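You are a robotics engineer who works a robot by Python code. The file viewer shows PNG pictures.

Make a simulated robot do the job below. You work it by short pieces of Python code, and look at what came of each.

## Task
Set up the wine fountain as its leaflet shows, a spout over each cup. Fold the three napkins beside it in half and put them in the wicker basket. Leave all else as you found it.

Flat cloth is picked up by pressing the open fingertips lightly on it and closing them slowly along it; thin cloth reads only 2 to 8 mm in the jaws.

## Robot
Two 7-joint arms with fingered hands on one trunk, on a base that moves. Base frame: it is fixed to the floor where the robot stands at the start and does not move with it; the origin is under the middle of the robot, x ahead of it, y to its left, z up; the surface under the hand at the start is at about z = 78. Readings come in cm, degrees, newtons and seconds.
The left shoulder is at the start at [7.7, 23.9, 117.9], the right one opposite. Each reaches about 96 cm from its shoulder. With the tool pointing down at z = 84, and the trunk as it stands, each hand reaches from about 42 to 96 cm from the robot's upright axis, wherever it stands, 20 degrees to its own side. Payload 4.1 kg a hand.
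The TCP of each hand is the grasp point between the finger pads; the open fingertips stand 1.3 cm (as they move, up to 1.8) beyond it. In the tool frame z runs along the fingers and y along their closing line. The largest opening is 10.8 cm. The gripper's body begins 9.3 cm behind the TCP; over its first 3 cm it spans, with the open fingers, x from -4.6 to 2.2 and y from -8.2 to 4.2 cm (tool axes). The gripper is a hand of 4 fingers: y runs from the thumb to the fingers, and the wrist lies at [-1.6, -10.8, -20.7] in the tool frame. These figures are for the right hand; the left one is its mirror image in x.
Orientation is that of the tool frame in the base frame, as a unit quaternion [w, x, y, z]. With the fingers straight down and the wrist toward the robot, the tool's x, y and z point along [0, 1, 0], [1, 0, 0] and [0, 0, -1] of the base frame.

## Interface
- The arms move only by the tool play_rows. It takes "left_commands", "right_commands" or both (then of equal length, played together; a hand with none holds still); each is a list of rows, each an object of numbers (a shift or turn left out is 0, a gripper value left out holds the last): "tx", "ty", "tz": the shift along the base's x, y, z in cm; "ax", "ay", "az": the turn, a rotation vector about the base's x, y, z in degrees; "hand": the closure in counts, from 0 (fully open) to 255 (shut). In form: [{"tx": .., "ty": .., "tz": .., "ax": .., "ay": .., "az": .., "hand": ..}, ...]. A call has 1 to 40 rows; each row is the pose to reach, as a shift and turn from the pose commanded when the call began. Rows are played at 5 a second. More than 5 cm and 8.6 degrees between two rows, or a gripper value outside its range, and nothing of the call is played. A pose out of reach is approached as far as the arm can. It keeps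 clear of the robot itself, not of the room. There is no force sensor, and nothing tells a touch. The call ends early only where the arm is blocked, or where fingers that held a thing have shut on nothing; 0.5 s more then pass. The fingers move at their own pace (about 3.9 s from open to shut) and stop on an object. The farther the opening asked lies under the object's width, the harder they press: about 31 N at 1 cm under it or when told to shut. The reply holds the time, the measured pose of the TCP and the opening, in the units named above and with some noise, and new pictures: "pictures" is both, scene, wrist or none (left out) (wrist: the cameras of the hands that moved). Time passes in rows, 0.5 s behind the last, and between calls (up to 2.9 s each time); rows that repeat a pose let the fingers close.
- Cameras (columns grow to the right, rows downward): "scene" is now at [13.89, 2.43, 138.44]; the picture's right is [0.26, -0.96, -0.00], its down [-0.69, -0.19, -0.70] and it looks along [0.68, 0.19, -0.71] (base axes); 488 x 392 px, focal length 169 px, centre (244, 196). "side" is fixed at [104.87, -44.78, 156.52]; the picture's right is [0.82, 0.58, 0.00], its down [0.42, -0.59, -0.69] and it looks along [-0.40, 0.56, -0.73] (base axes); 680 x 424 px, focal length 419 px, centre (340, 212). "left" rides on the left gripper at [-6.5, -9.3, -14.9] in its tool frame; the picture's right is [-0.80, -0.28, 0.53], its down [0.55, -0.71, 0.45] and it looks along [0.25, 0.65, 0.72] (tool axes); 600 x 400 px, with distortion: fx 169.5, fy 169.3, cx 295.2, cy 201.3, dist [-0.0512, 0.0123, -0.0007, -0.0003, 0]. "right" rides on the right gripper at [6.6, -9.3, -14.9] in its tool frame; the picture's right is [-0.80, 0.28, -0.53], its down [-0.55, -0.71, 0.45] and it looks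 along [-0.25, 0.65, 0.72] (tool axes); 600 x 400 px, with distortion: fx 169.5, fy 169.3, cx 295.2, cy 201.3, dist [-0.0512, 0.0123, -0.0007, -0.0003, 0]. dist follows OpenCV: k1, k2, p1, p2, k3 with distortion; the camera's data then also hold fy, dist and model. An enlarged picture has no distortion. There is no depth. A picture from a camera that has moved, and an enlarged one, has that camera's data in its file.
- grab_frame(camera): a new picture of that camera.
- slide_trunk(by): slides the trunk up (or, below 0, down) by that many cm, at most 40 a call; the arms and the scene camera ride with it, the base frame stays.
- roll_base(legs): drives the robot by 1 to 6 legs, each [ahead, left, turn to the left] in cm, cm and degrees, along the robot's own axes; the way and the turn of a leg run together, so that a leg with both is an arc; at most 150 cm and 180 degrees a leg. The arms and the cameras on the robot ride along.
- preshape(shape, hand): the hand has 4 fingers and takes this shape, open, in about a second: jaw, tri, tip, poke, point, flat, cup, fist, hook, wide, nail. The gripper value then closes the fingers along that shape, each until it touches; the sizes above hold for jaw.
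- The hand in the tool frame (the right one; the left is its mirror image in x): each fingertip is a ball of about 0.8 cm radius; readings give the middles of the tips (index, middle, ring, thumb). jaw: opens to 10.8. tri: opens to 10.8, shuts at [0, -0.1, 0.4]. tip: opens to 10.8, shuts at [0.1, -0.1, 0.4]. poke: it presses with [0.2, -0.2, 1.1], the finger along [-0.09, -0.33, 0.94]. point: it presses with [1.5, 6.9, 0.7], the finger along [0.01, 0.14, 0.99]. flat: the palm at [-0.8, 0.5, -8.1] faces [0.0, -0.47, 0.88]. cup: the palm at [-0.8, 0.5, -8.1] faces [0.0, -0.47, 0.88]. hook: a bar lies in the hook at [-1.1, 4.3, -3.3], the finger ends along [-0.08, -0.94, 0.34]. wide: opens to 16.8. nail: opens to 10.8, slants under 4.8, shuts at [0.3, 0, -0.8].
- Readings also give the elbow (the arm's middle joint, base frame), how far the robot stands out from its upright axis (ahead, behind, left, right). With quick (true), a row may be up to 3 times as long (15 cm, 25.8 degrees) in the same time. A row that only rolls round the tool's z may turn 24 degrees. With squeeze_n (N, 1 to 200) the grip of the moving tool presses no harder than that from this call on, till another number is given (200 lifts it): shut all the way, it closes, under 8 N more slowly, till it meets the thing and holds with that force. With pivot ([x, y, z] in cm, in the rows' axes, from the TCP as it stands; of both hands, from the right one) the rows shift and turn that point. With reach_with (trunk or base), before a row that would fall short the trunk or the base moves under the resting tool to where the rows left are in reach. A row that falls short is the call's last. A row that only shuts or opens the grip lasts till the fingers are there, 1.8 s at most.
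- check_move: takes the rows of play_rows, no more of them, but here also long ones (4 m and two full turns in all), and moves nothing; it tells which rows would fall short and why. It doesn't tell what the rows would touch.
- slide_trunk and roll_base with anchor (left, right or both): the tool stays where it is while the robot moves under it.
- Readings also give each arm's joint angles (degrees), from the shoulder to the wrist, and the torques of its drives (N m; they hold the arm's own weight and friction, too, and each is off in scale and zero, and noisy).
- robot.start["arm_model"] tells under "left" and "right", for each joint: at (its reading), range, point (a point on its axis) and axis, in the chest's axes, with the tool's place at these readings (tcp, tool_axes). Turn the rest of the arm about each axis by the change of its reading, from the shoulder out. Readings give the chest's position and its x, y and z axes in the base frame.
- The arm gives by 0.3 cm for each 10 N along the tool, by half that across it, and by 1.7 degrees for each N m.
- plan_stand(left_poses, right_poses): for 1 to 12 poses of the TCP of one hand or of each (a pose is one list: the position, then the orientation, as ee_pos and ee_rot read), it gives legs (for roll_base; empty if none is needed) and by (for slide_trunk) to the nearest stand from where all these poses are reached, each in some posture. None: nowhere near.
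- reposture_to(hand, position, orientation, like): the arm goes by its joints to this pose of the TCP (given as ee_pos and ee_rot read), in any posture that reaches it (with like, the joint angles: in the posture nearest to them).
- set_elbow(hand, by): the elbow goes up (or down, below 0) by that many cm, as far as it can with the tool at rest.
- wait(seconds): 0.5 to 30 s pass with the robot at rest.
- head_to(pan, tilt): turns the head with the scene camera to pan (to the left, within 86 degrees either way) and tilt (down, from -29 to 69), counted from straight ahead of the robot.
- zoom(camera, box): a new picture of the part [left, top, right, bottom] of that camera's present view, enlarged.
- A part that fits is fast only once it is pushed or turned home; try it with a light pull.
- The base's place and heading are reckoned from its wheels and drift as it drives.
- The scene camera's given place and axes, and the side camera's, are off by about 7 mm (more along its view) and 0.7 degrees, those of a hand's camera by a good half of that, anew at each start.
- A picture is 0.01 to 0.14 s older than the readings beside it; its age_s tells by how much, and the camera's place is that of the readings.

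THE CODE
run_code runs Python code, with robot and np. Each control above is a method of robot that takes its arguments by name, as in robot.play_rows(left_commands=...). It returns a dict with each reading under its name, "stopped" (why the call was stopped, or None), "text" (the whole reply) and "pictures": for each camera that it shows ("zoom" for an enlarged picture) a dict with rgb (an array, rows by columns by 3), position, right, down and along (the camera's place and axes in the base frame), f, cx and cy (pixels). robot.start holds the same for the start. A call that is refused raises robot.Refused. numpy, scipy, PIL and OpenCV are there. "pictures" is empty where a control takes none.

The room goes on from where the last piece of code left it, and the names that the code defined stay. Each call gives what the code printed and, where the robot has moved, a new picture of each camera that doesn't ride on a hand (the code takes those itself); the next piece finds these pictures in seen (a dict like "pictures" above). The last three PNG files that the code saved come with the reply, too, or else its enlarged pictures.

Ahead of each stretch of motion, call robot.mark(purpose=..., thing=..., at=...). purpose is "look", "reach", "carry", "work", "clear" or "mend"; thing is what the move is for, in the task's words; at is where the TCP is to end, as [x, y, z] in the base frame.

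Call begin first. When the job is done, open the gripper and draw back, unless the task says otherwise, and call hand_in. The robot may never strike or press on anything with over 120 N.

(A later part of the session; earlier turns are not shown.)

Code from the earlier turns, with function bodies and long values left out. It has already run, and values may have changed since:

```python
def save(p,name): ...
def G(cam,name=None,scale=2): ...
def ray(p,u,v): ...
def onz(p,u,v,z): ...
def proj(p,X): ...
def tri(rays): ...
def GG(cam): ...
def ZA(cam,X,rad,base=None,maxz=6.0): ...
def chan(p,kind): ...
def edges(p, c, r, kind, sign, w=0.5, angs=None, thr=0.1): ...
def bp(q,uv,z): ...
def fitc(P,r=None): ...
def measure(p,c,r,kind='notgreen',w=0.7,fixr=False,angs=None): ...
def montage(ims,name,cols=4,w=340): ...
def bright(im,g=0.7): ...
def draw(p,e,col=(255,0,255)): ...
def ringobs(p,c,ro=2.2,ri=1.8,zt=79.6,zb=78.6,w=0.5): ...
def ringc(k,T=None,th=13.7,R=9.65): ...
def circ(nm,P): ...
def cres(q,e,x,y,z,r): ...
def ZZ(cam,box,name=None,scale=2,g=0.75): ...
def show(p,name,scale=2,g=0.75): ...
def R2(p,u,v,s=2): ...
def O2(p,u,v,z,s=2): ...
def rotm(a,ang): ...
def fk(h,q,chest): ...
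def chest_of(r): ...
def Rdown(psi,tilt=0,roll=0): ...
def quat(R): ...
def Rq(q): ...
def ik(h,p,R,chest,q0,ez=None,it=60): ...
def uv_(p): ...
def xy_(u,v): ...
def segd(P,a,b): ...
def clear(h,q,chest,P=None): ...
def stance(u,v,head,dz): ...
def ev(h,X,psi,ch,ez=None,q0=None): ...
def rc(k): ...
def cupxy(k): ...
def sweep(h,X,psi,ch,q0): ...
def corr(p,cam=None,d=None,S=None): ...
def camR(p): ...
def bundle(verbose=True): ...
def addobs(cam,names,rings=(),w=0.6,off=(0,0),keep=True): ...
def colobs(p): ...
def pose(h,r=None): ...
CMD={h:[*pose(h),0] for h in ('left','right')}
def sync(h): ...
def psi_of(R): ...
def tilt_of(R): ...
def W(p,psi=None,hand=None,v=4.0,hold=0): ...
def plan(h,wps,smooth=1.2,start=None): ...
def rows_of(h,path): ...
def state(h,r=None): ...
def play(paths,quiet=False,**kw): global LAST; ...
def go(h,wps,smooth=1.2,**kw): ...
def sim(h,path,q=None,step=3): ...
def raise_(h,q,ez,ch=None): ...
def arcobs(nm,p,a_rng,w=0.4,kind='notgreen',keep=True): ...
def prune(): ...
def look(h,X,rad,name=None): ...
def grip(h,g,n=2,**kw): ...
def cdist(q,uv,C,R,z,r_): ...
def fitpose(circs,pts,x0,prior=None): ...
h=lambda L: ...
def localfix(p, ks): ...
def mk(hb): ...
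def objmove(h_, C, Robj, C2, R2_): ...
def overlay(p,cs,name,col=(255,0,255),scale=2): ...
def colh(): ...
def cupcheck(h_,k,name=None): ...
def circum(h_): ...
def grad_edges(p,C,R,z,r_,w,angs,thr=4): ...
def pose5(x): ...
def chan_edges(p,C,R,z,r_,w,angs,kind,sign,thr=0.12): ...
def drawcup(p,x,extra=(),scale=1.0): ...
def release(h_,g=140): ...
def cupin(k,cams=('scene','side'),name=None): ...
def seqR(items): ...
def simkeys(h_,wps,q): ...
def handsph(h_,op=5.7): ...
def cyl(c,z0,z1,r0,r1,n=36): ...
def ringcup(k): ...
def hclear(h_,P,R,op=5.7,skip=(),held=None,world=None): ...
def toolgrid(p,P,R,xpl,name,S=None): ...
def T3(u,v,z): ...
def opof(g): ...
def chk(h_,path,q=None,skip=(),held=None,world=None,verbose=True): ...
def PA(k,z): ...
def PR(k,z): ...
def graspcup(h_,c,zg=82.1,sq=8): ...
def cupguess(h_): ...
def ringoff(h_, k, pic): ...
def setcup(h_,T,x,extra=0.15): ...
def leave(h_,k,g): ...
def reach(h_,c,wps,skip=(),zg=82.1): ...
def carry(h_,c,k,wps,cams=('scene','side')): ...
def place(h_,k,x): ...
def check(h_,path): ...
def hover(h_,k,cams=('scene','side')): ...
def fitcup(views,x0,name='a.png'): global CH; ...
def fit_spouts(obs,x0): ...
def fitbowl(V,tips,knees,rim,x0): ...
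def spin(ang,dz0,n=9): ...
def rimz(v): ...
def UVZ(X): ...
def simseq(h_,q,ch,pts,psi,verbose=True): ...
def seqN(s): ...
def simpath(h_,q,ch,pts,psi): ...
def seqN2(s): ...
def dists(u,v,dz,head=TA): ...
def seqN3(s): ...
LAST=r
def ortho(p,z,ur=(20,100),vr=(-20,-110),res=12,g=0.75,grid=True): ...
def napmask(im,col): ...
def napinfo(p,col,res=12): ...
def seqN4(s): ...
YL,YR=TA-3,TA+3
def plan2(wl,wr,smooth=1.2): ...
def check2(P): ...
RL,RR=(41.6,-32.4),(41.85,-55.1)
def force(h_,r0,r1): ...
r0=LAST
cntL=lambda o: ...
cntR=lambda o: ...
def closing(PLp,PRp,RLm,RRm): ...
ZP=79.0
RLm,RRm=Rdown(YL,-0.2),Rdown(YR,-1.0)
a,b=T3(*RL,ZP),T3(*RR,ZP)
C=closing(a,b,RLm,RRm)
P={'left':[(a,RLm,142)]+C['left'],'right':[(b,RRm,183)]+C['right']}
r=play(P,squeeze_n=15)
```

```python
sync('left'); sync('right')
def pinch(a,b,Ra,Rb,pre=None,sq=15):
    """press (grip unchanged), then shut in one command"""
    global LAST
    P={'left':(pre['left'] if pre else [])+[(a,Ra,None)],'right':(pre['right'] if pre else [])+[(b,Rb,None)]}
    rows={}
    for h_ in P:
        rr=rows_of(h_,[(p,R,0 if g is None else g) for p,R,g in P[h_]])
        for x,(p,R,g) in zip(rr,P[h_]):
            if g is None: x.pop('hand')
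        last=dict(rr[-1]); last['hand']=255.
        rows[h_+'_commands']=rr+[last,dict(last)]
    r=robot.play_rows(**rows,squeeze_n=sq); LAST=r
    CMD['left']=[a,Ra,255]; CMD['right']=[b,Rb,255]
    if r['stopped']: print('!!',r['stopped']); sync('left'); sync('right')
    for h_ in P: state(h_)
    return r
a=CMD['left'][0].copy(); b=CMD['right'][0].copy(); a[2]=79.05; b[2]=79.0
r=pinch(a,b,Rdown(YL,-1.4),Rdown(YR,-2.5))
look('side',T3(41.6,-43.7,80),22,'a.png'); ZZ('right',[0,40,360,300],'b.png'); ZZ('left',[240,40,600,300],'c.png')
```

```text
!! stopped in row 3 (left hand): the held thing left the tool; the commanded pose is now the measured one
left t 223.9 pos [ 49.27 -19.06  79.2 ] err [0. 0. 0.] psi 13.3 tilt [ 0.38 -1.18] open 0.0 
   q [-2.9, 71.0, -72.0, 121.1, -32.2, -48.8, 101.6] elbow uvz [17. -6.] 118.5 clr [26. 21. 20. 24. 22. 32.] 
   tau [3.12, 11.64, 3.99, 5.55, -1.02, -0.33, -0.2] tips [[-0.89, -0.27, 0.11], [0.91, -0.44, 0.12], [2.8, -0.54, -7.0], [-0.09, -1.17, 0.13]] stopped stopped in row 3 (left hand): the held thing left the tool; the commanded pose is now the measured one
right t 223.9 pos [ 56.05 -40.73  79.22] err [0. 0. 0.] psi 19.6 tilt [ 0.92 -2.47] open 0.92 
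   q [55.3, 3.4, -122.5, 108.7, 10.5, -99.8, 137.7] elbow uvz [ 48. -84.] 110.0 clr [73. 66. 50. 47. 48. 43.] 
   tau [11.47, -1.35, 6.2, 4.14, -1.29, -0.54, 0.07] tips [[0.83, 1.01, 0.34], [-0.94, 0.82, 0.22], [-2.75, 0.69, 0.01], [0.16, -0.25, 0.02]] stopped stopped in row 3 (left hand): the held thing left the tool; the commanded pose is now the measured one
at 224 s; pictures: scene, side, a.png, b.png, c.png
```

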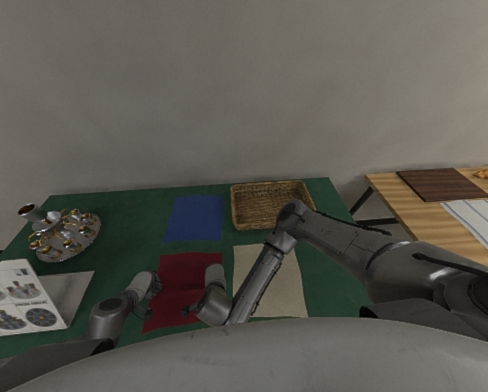

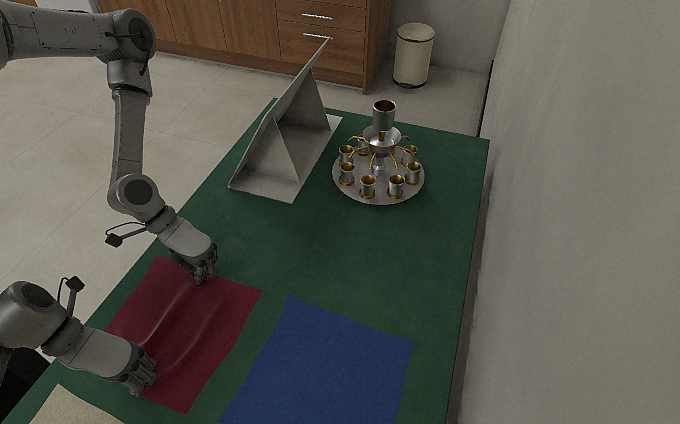

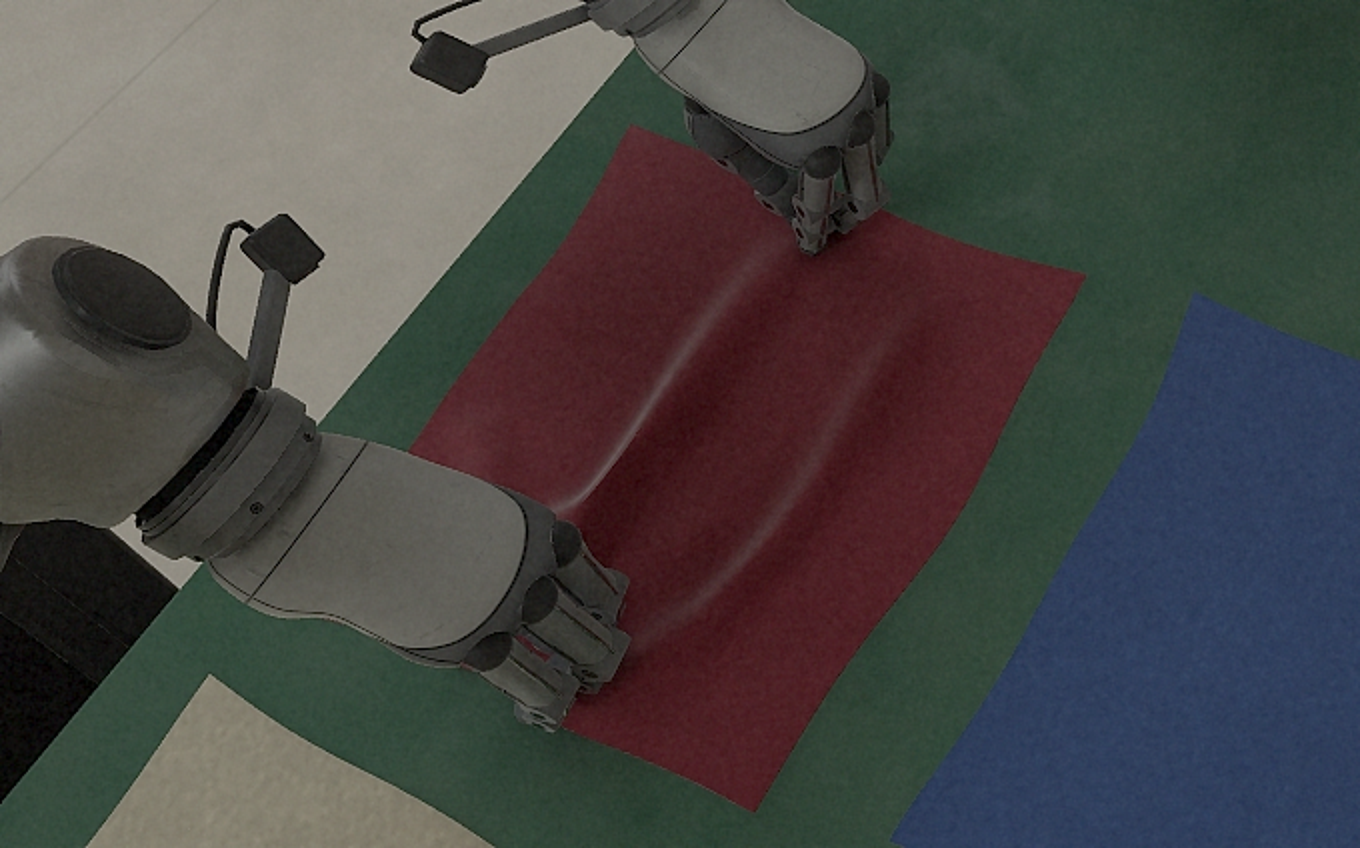

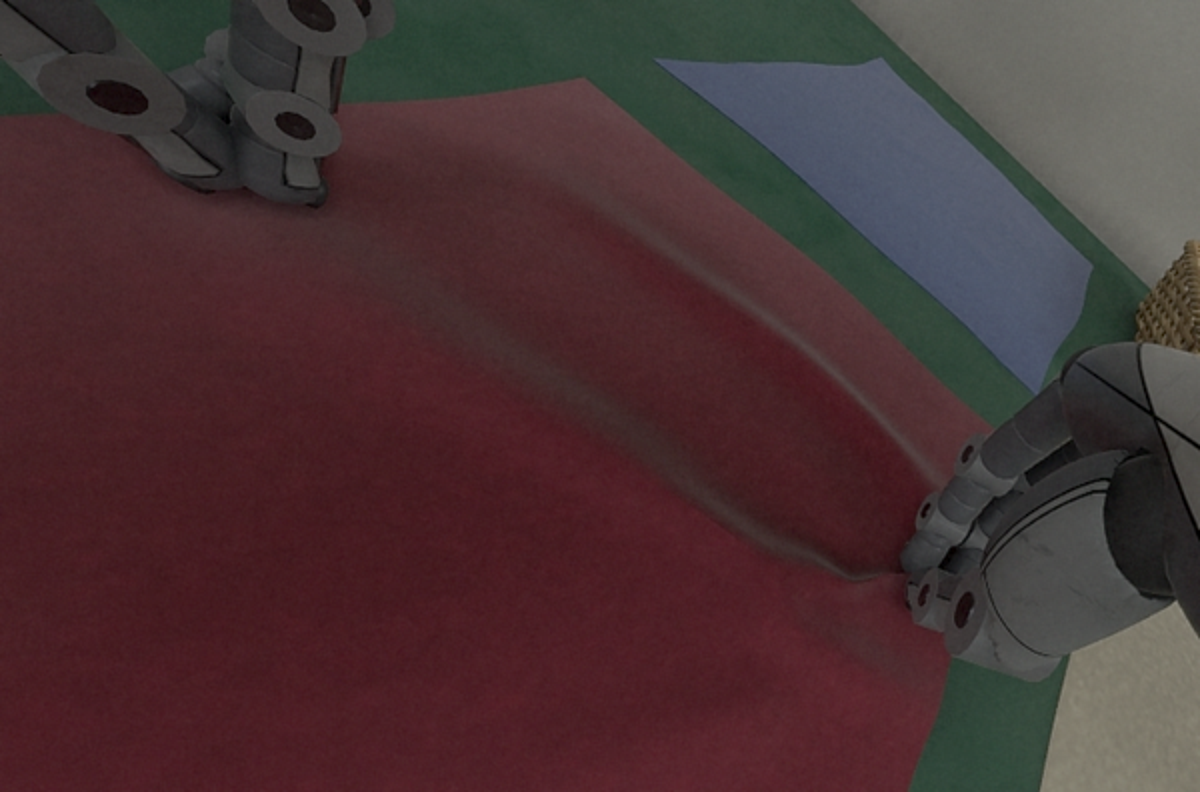

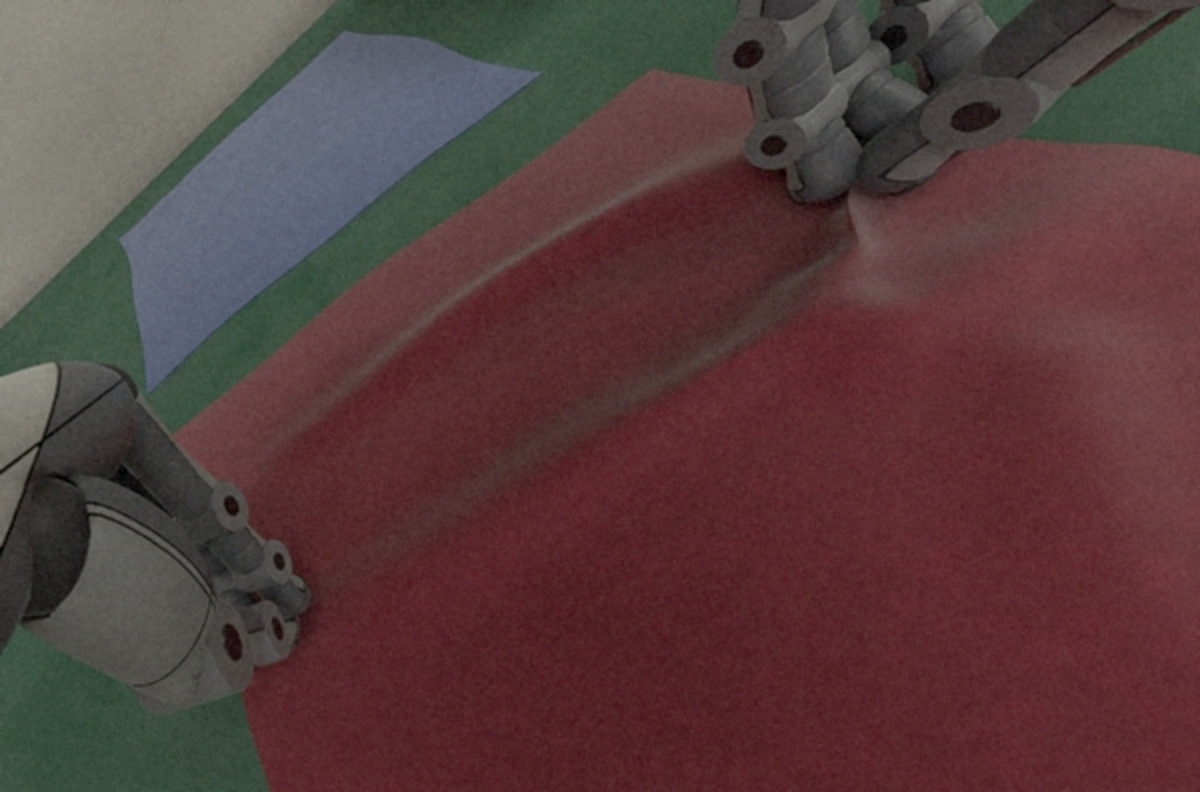

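```python
ZZ('right',[20,40,140,120],'a.png'); ZZ('left',[440,50,560,130],'b.png'); save(ortho(ZZ('side',[40,230,300,424]),78.3,(22,62),(-24,-64),24),'c.png')
```

```text
at 224 s; pictures: a.png, b.png, c.png
```

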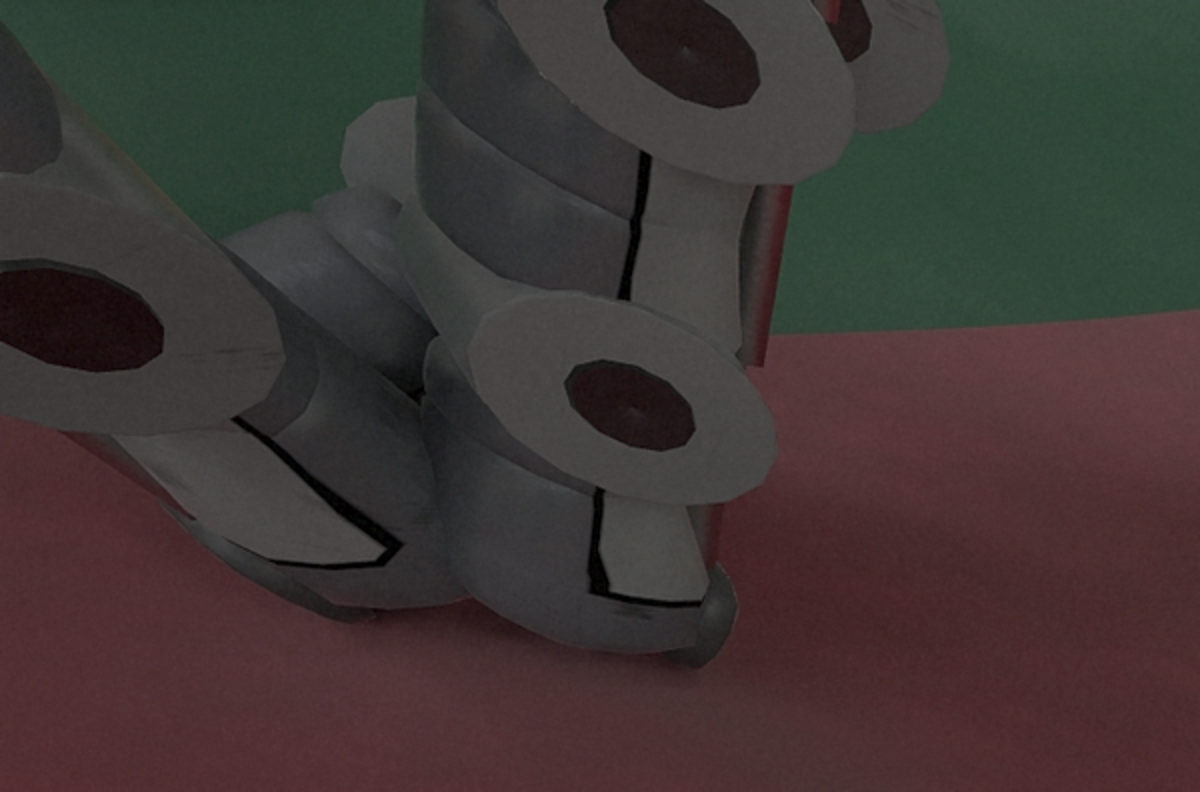

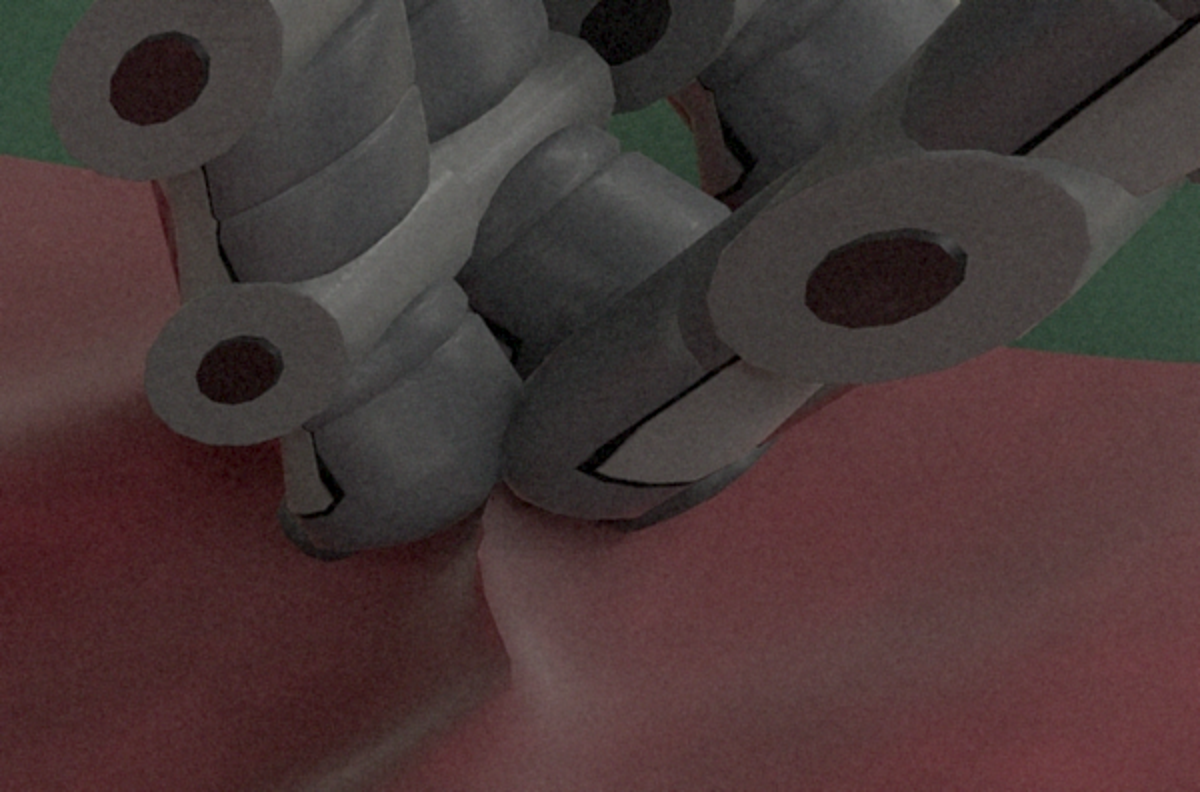

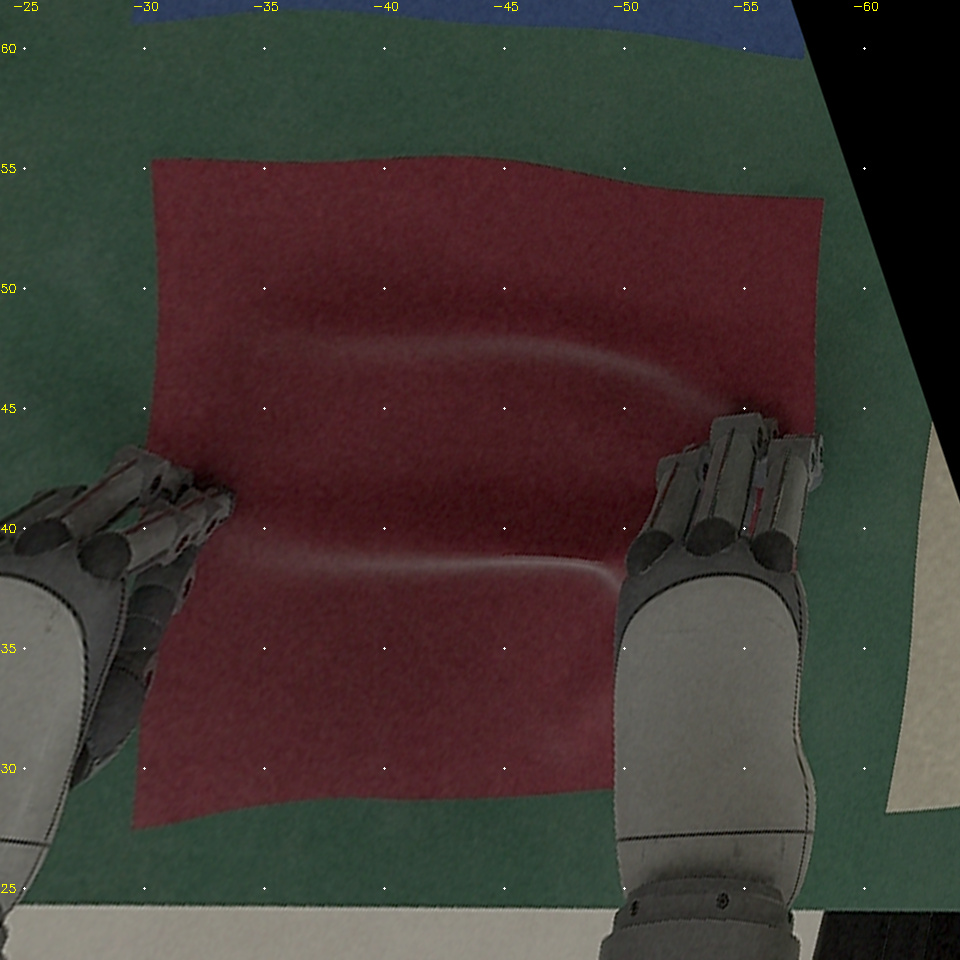

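```python
RL=(41.45,-32.7)
robot.mark(purpose='mend',thing='red napkin',at=[float(x) for x in T3(*RL,79.05)])
r=play({'left':[(CMD['left'][0]+[0,0,0.9],CMD['left'][1],255),(T3(*RL,81.2),Rdown(YL,-2),255)]},quiet=True)
r=robot.preshape(shape='jaw',hand='left'); LAST=r; CMD['left'][2]=0
print(r['left_opening'],r['left_fingertips'],r['time_s'],r['right_opening'])
Ra=Rdown(YL,-2)
r=play({'left':[(T3(*RL,80.9),Ra,115),(T3(*RL,80.9),Ra,115)]})
r1=r
r=play({'left':[(T3(*RL,z),Ra,115) for z in (80.0,79.4,79.05)]})
print(force('left',r1,r))
ZZ('right',[0,20,180,140],'a.png')
```

```text
10.46 [[-0.9, 5.81, 0.5], [1.06, 5.52, 0.63], [2.81, 5.26, 0.22], [0.72, -5.78, 0.32]] 226.0 0.43
left t 226.9 pos [ 48.99 -19.52  80.84] err [-0.07 -0.02 -0.06] psi 13.8 tilt [ 0.48 -1.98] open 6.93 
   q [-4.2, 72.0, -71.2, 124.1, -32.8, -50.6, 101.5] elbow uvz [16. -6.] 119.2 clr [27. 22. 22. 25. 22. 33.] 
   tau [3.68, 11.64, 3.59, 6.13, -0.98, -0.29, -0.28] tips [[-0.68, 4.54, 0.36], [1.03, 4.09, 0.4], [2.7, 4.12, 0.03], [0.41, -3.98, 0.34]] stopped None
left t 228.3 pos [ 49.   -19.55  79.31] err [-0.06 -0.05  0.26] psi 13.8 tilt [ 0.36 -1.59] open 5.94 
   q [-4.2, 70.3, -71.1, 121.4, -32.8, -49.3, 101.4] elbow uvz [16. -6.] 118.1 clr [27. 21. 21. 24. 22. 33.] 
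   tau [1.55, 11.1, 1.23, 3.7, -0.02, 0.12, -0.32] tips [[-0.88, 3.76, 0.41], [0.99, 3.7, 0.41], [2.67, 3.76, 0.03], [0.39, -3.82, 0.11]] stopped None
[-0.6 -0.8 -8.5]
at 228 s; pictures: scene, side, a.png
```

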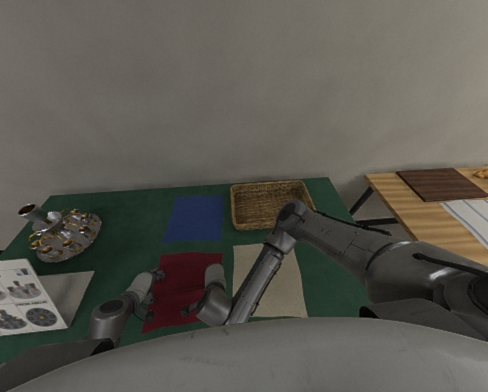

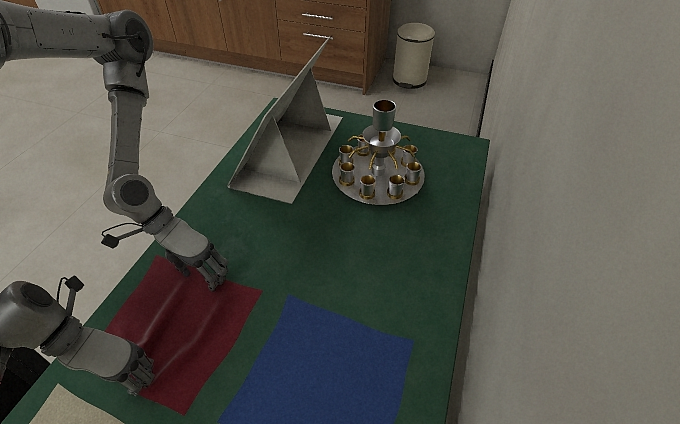

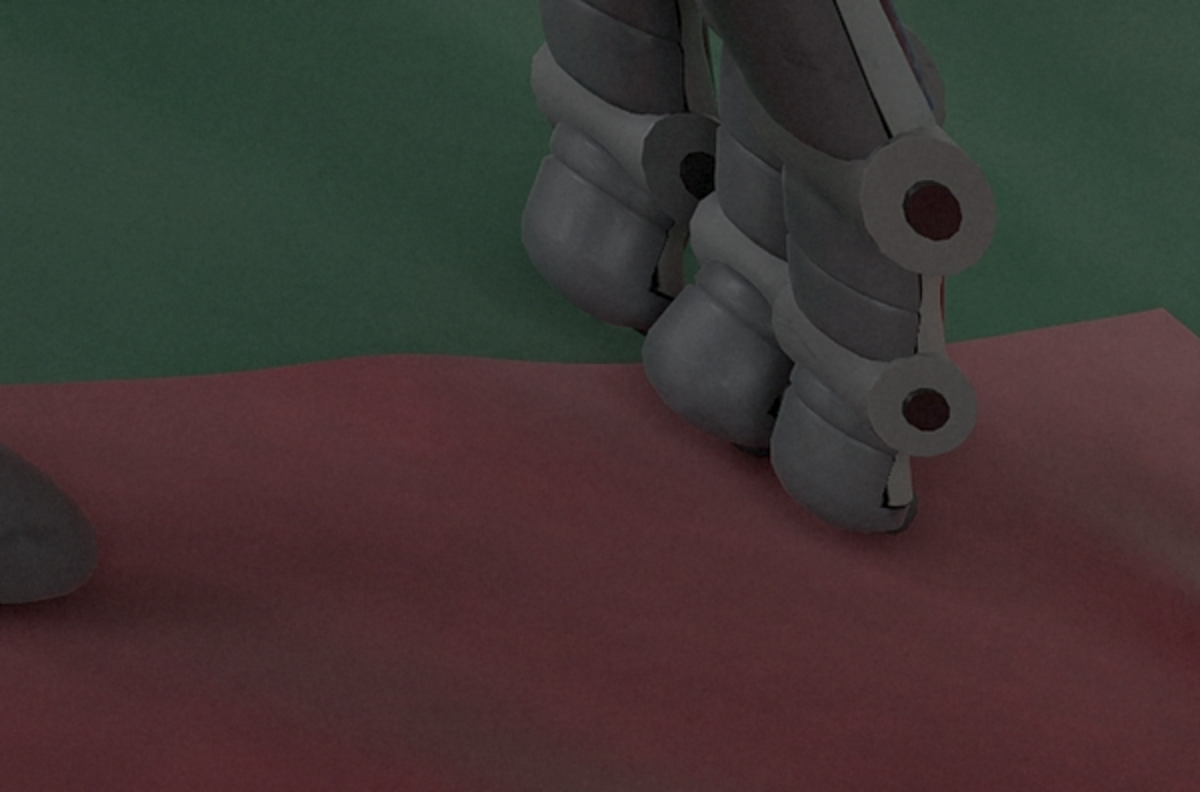

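```python
p_,R_,_=CMD['left']
r=play({'left':[(p_,R_,255)]*2},squeeze_n=7.5)
if r['stopped']: sync('left')
print(force('left',r1,r), r['right_opening'])
ZZ('right',[0,20,180,140],'a.png'); save(ortho(ZZ('side',[40,230,300,424]),78.3,(22,62),(-24,-64),24),'c.png')
```

```text
left t 231.8 pos [ 48.82 -19.6   79.33] err [-0.24 -0.1   0.28] psi 13.6 tilt [ 0.35 -1.59] open 0.0 
   q [-4.4, 70.4, -71.1, 121.4, -33.0, -49.3, 101.5] elbow uvz [16. -6.] 118.2 clr [27. 22. 21. 24. 22. 33.] 
   tau [3.73, 9.93, 4.22, 3.22, -0.6, -0.19, -0.18] tips [[-0.78, -0.32, 0.2], [1.02, -0.05, 0.26], [2.77, -0.09, 0.13], [0.02, -1.72, 0.23]] stopped None
[ 5.3 -1.3 -9.9] 0.23
at 232 s; pictures: scene, side, a.png, c.png
```

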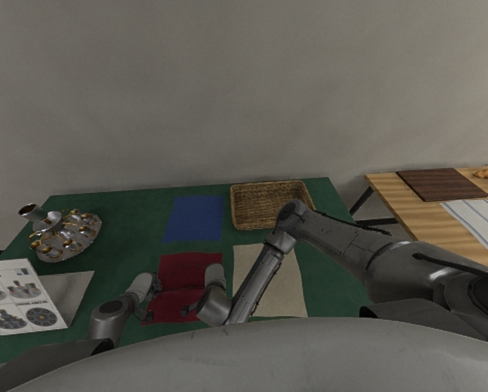

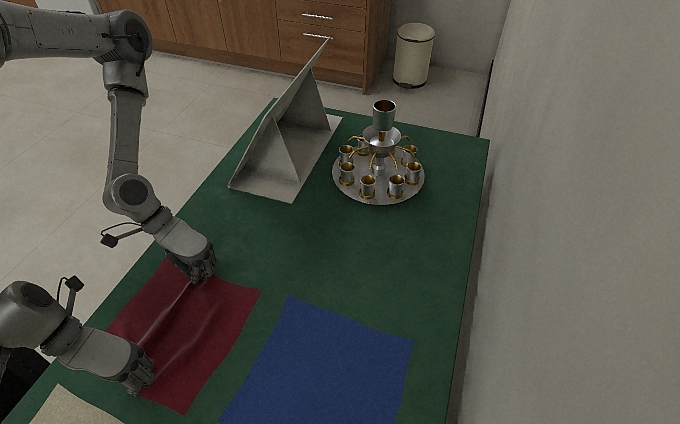

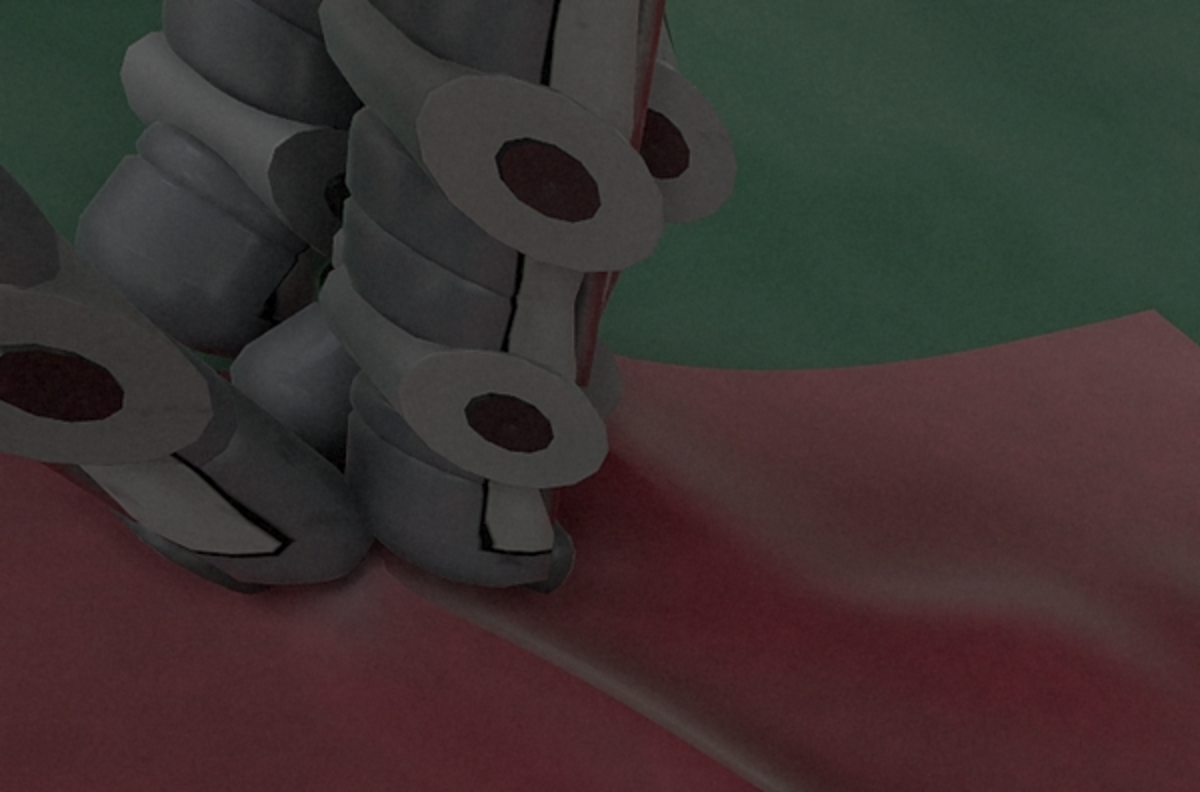

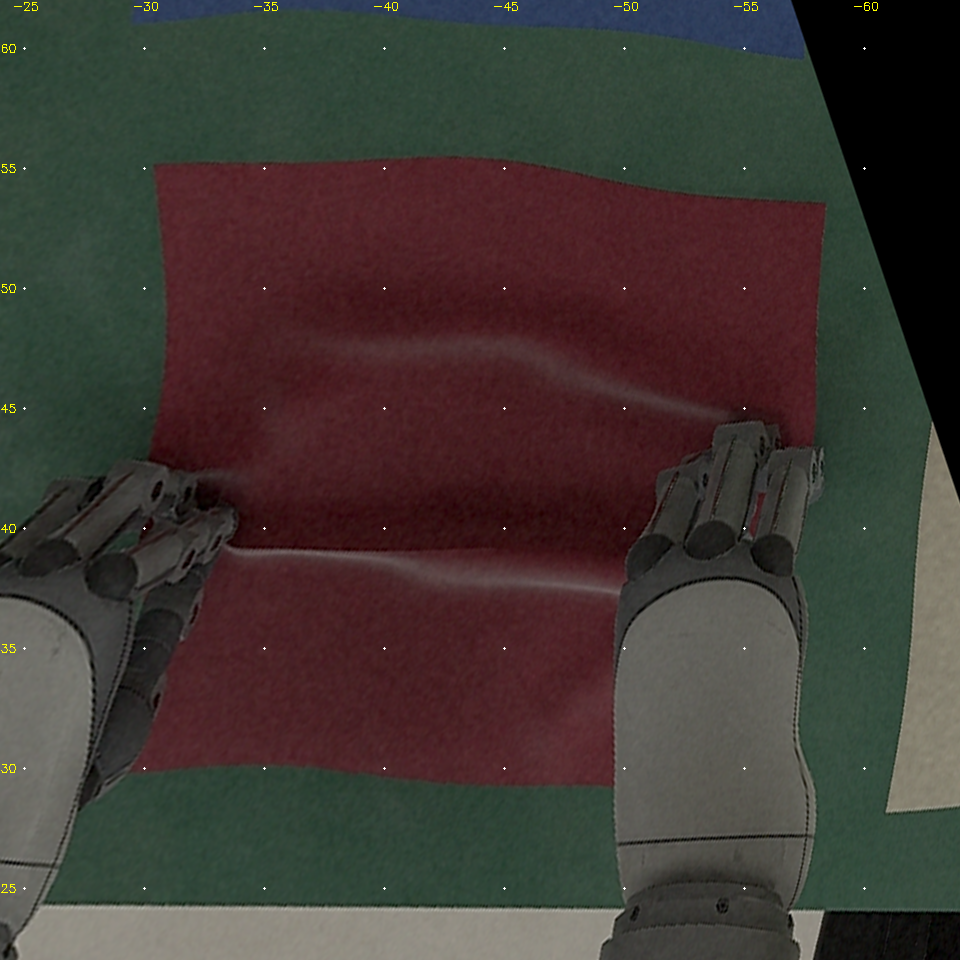

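```python
robot.mark(purpose='work',thing='red napkin',at=[float(x) for x in CMD['right'][0]+[0,0,2]])
pl_,pr_=pose('left')[0],pose('right')[0]
P={'left':[(np.r_[pl_[:2],z],CMD['left'][1],255) for z in (79.7,80.5,81.3)],'right':[(np.r_[CMD['right'][0][:2],z],CMD['right'][1],255) for z in (79.7,80.5,81.3)]}
r=play(P,squeeze_n=15)
if r['stopped']: sync('left'); sync('right')
ZZ('right',[0,20,360,260],'a.png'); ZZ('left',[240,20,600,260],'b.png'); save(ortho(ZZ('side',[40,230,300,424]),78.3,(22,62),(-24,-64),24),'c.png')
```

```text
left t 233.7 pos [ 48.69 -19.62  81.22] err [-0.13 -0.02 -0.08] psi 13.8 tilt [ 0.48 -1.98] open 0.0 
   q [-4.3, 72.6, -71.6, 124.9, -33.1, -51.1, 101.8] elbow uvz [16. -6.] 119.5 clr [27. 22. 22. 25. 22. 33.] 
   tau [3.3, 11.76, 3.54, 5.88, -1.03, -0.22, -0.25] tips [[-0.84, -0.12, 0.27], [1.1, -0.11, 0.33], [2.77, -0.09, 0.13], [-0.05, -0.98, 0.19]] stopped None
right t 233.7 pos [ 55.93 -40.67  81.16] err [-0.12  0.06 -0.14] psi 19.6 tilt [ 0.92 -2.47] open 0.07 
   q [56.0, 3.8, -120.8, 111.7, 11.3, -102.3, 136.8] elbow uvz [ 49. -84.] 110.5 clr [73. 66. 50. 47. 48. 43.] 
   tau [11.69, -1.69, 5.82, 5.28, -1.5, -0.61, 0.03] tips [[0.85, 0.84, 0.37], [-0.97, 0.6, 0.26], [-2.72, 0.27, 0.0], [0.32, 0.17, -0.02]] stopped None
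at 234 s; pictures: scene, side, a.png, b.png, c.png
```

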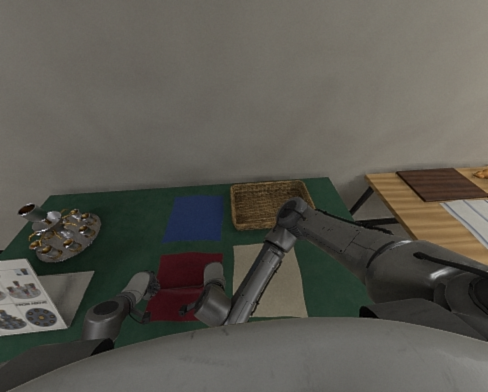

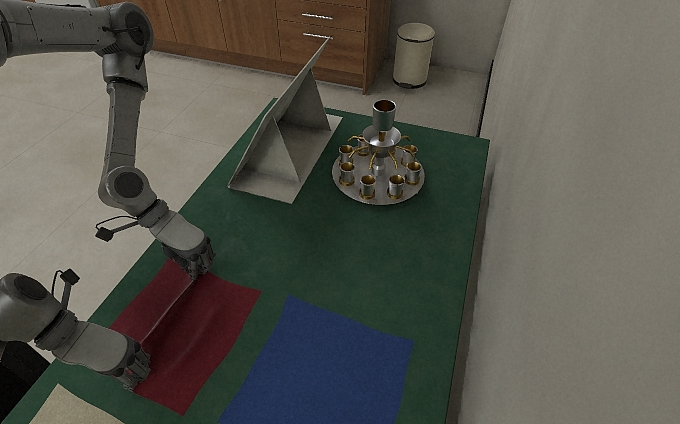

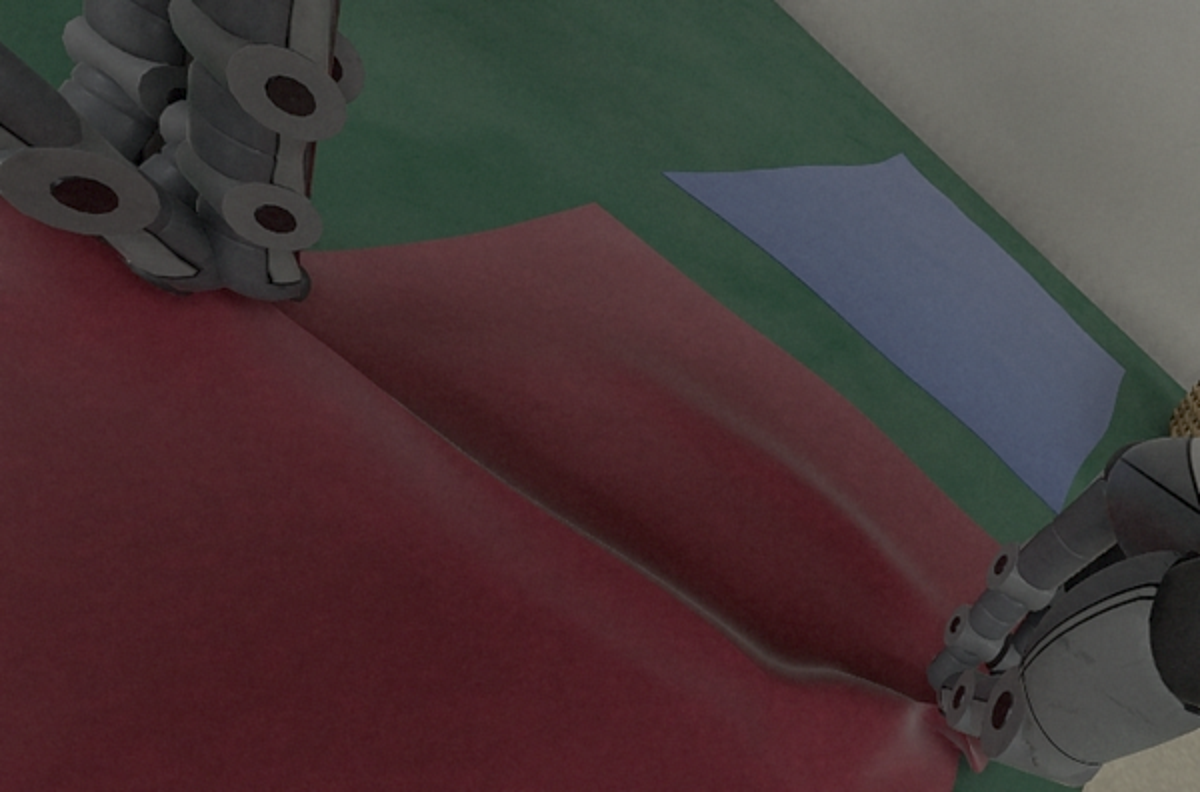

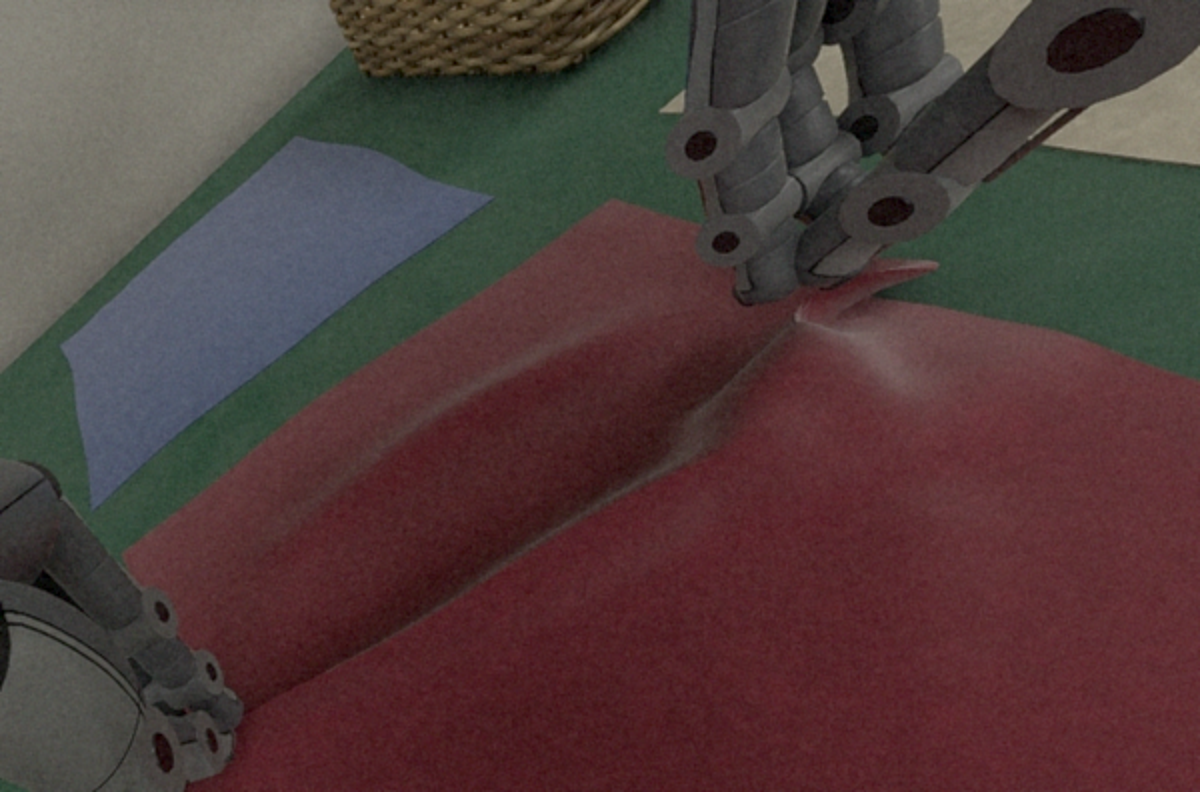

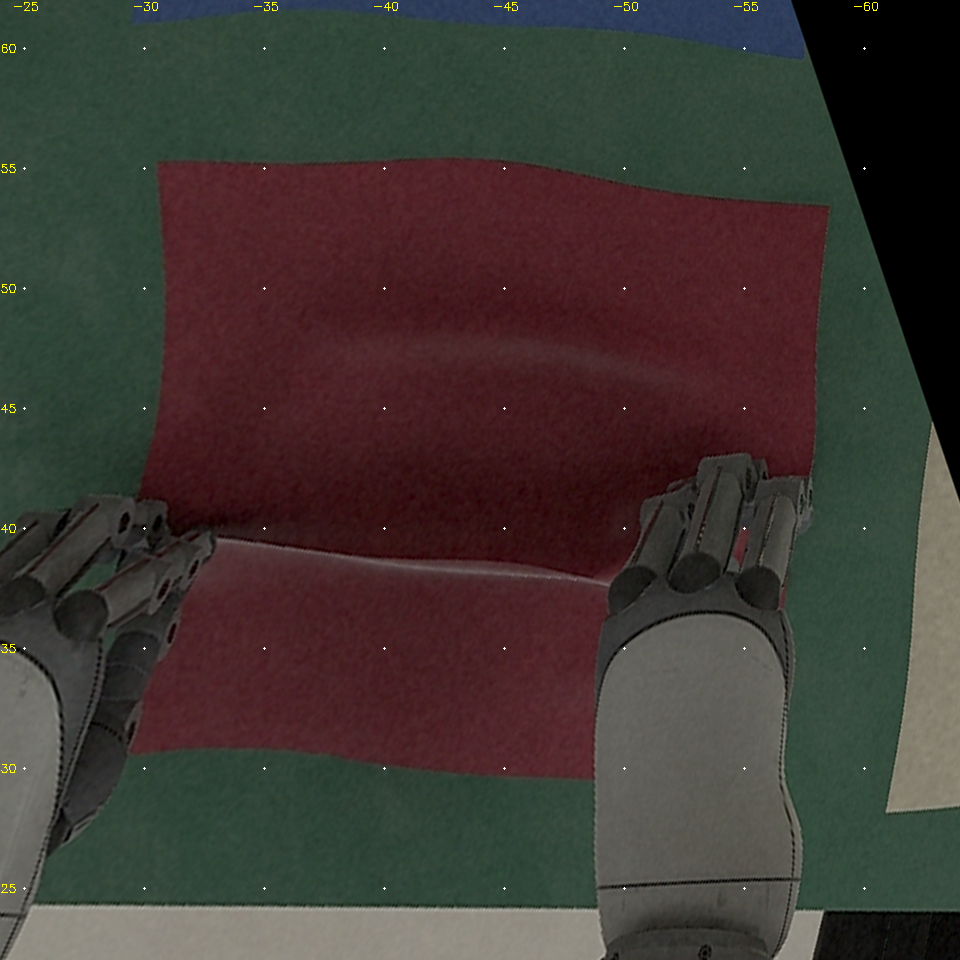

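```python
za=ZZ('right',[20,60,140,140],'a.png'); zb_=ZZ('left',[430,60,550,140],'b.png'); 
z1=ZZ('right',[240,190,340,257]); z2=ZZ('left',[255,190,355,257]); save(np.hstack([bright(z1['rgb'],0.7),bright(z2['rgb'],0.7)]),'c.png')
```

```text
at 234 s; pictures: a.png, b.png, c.png
```

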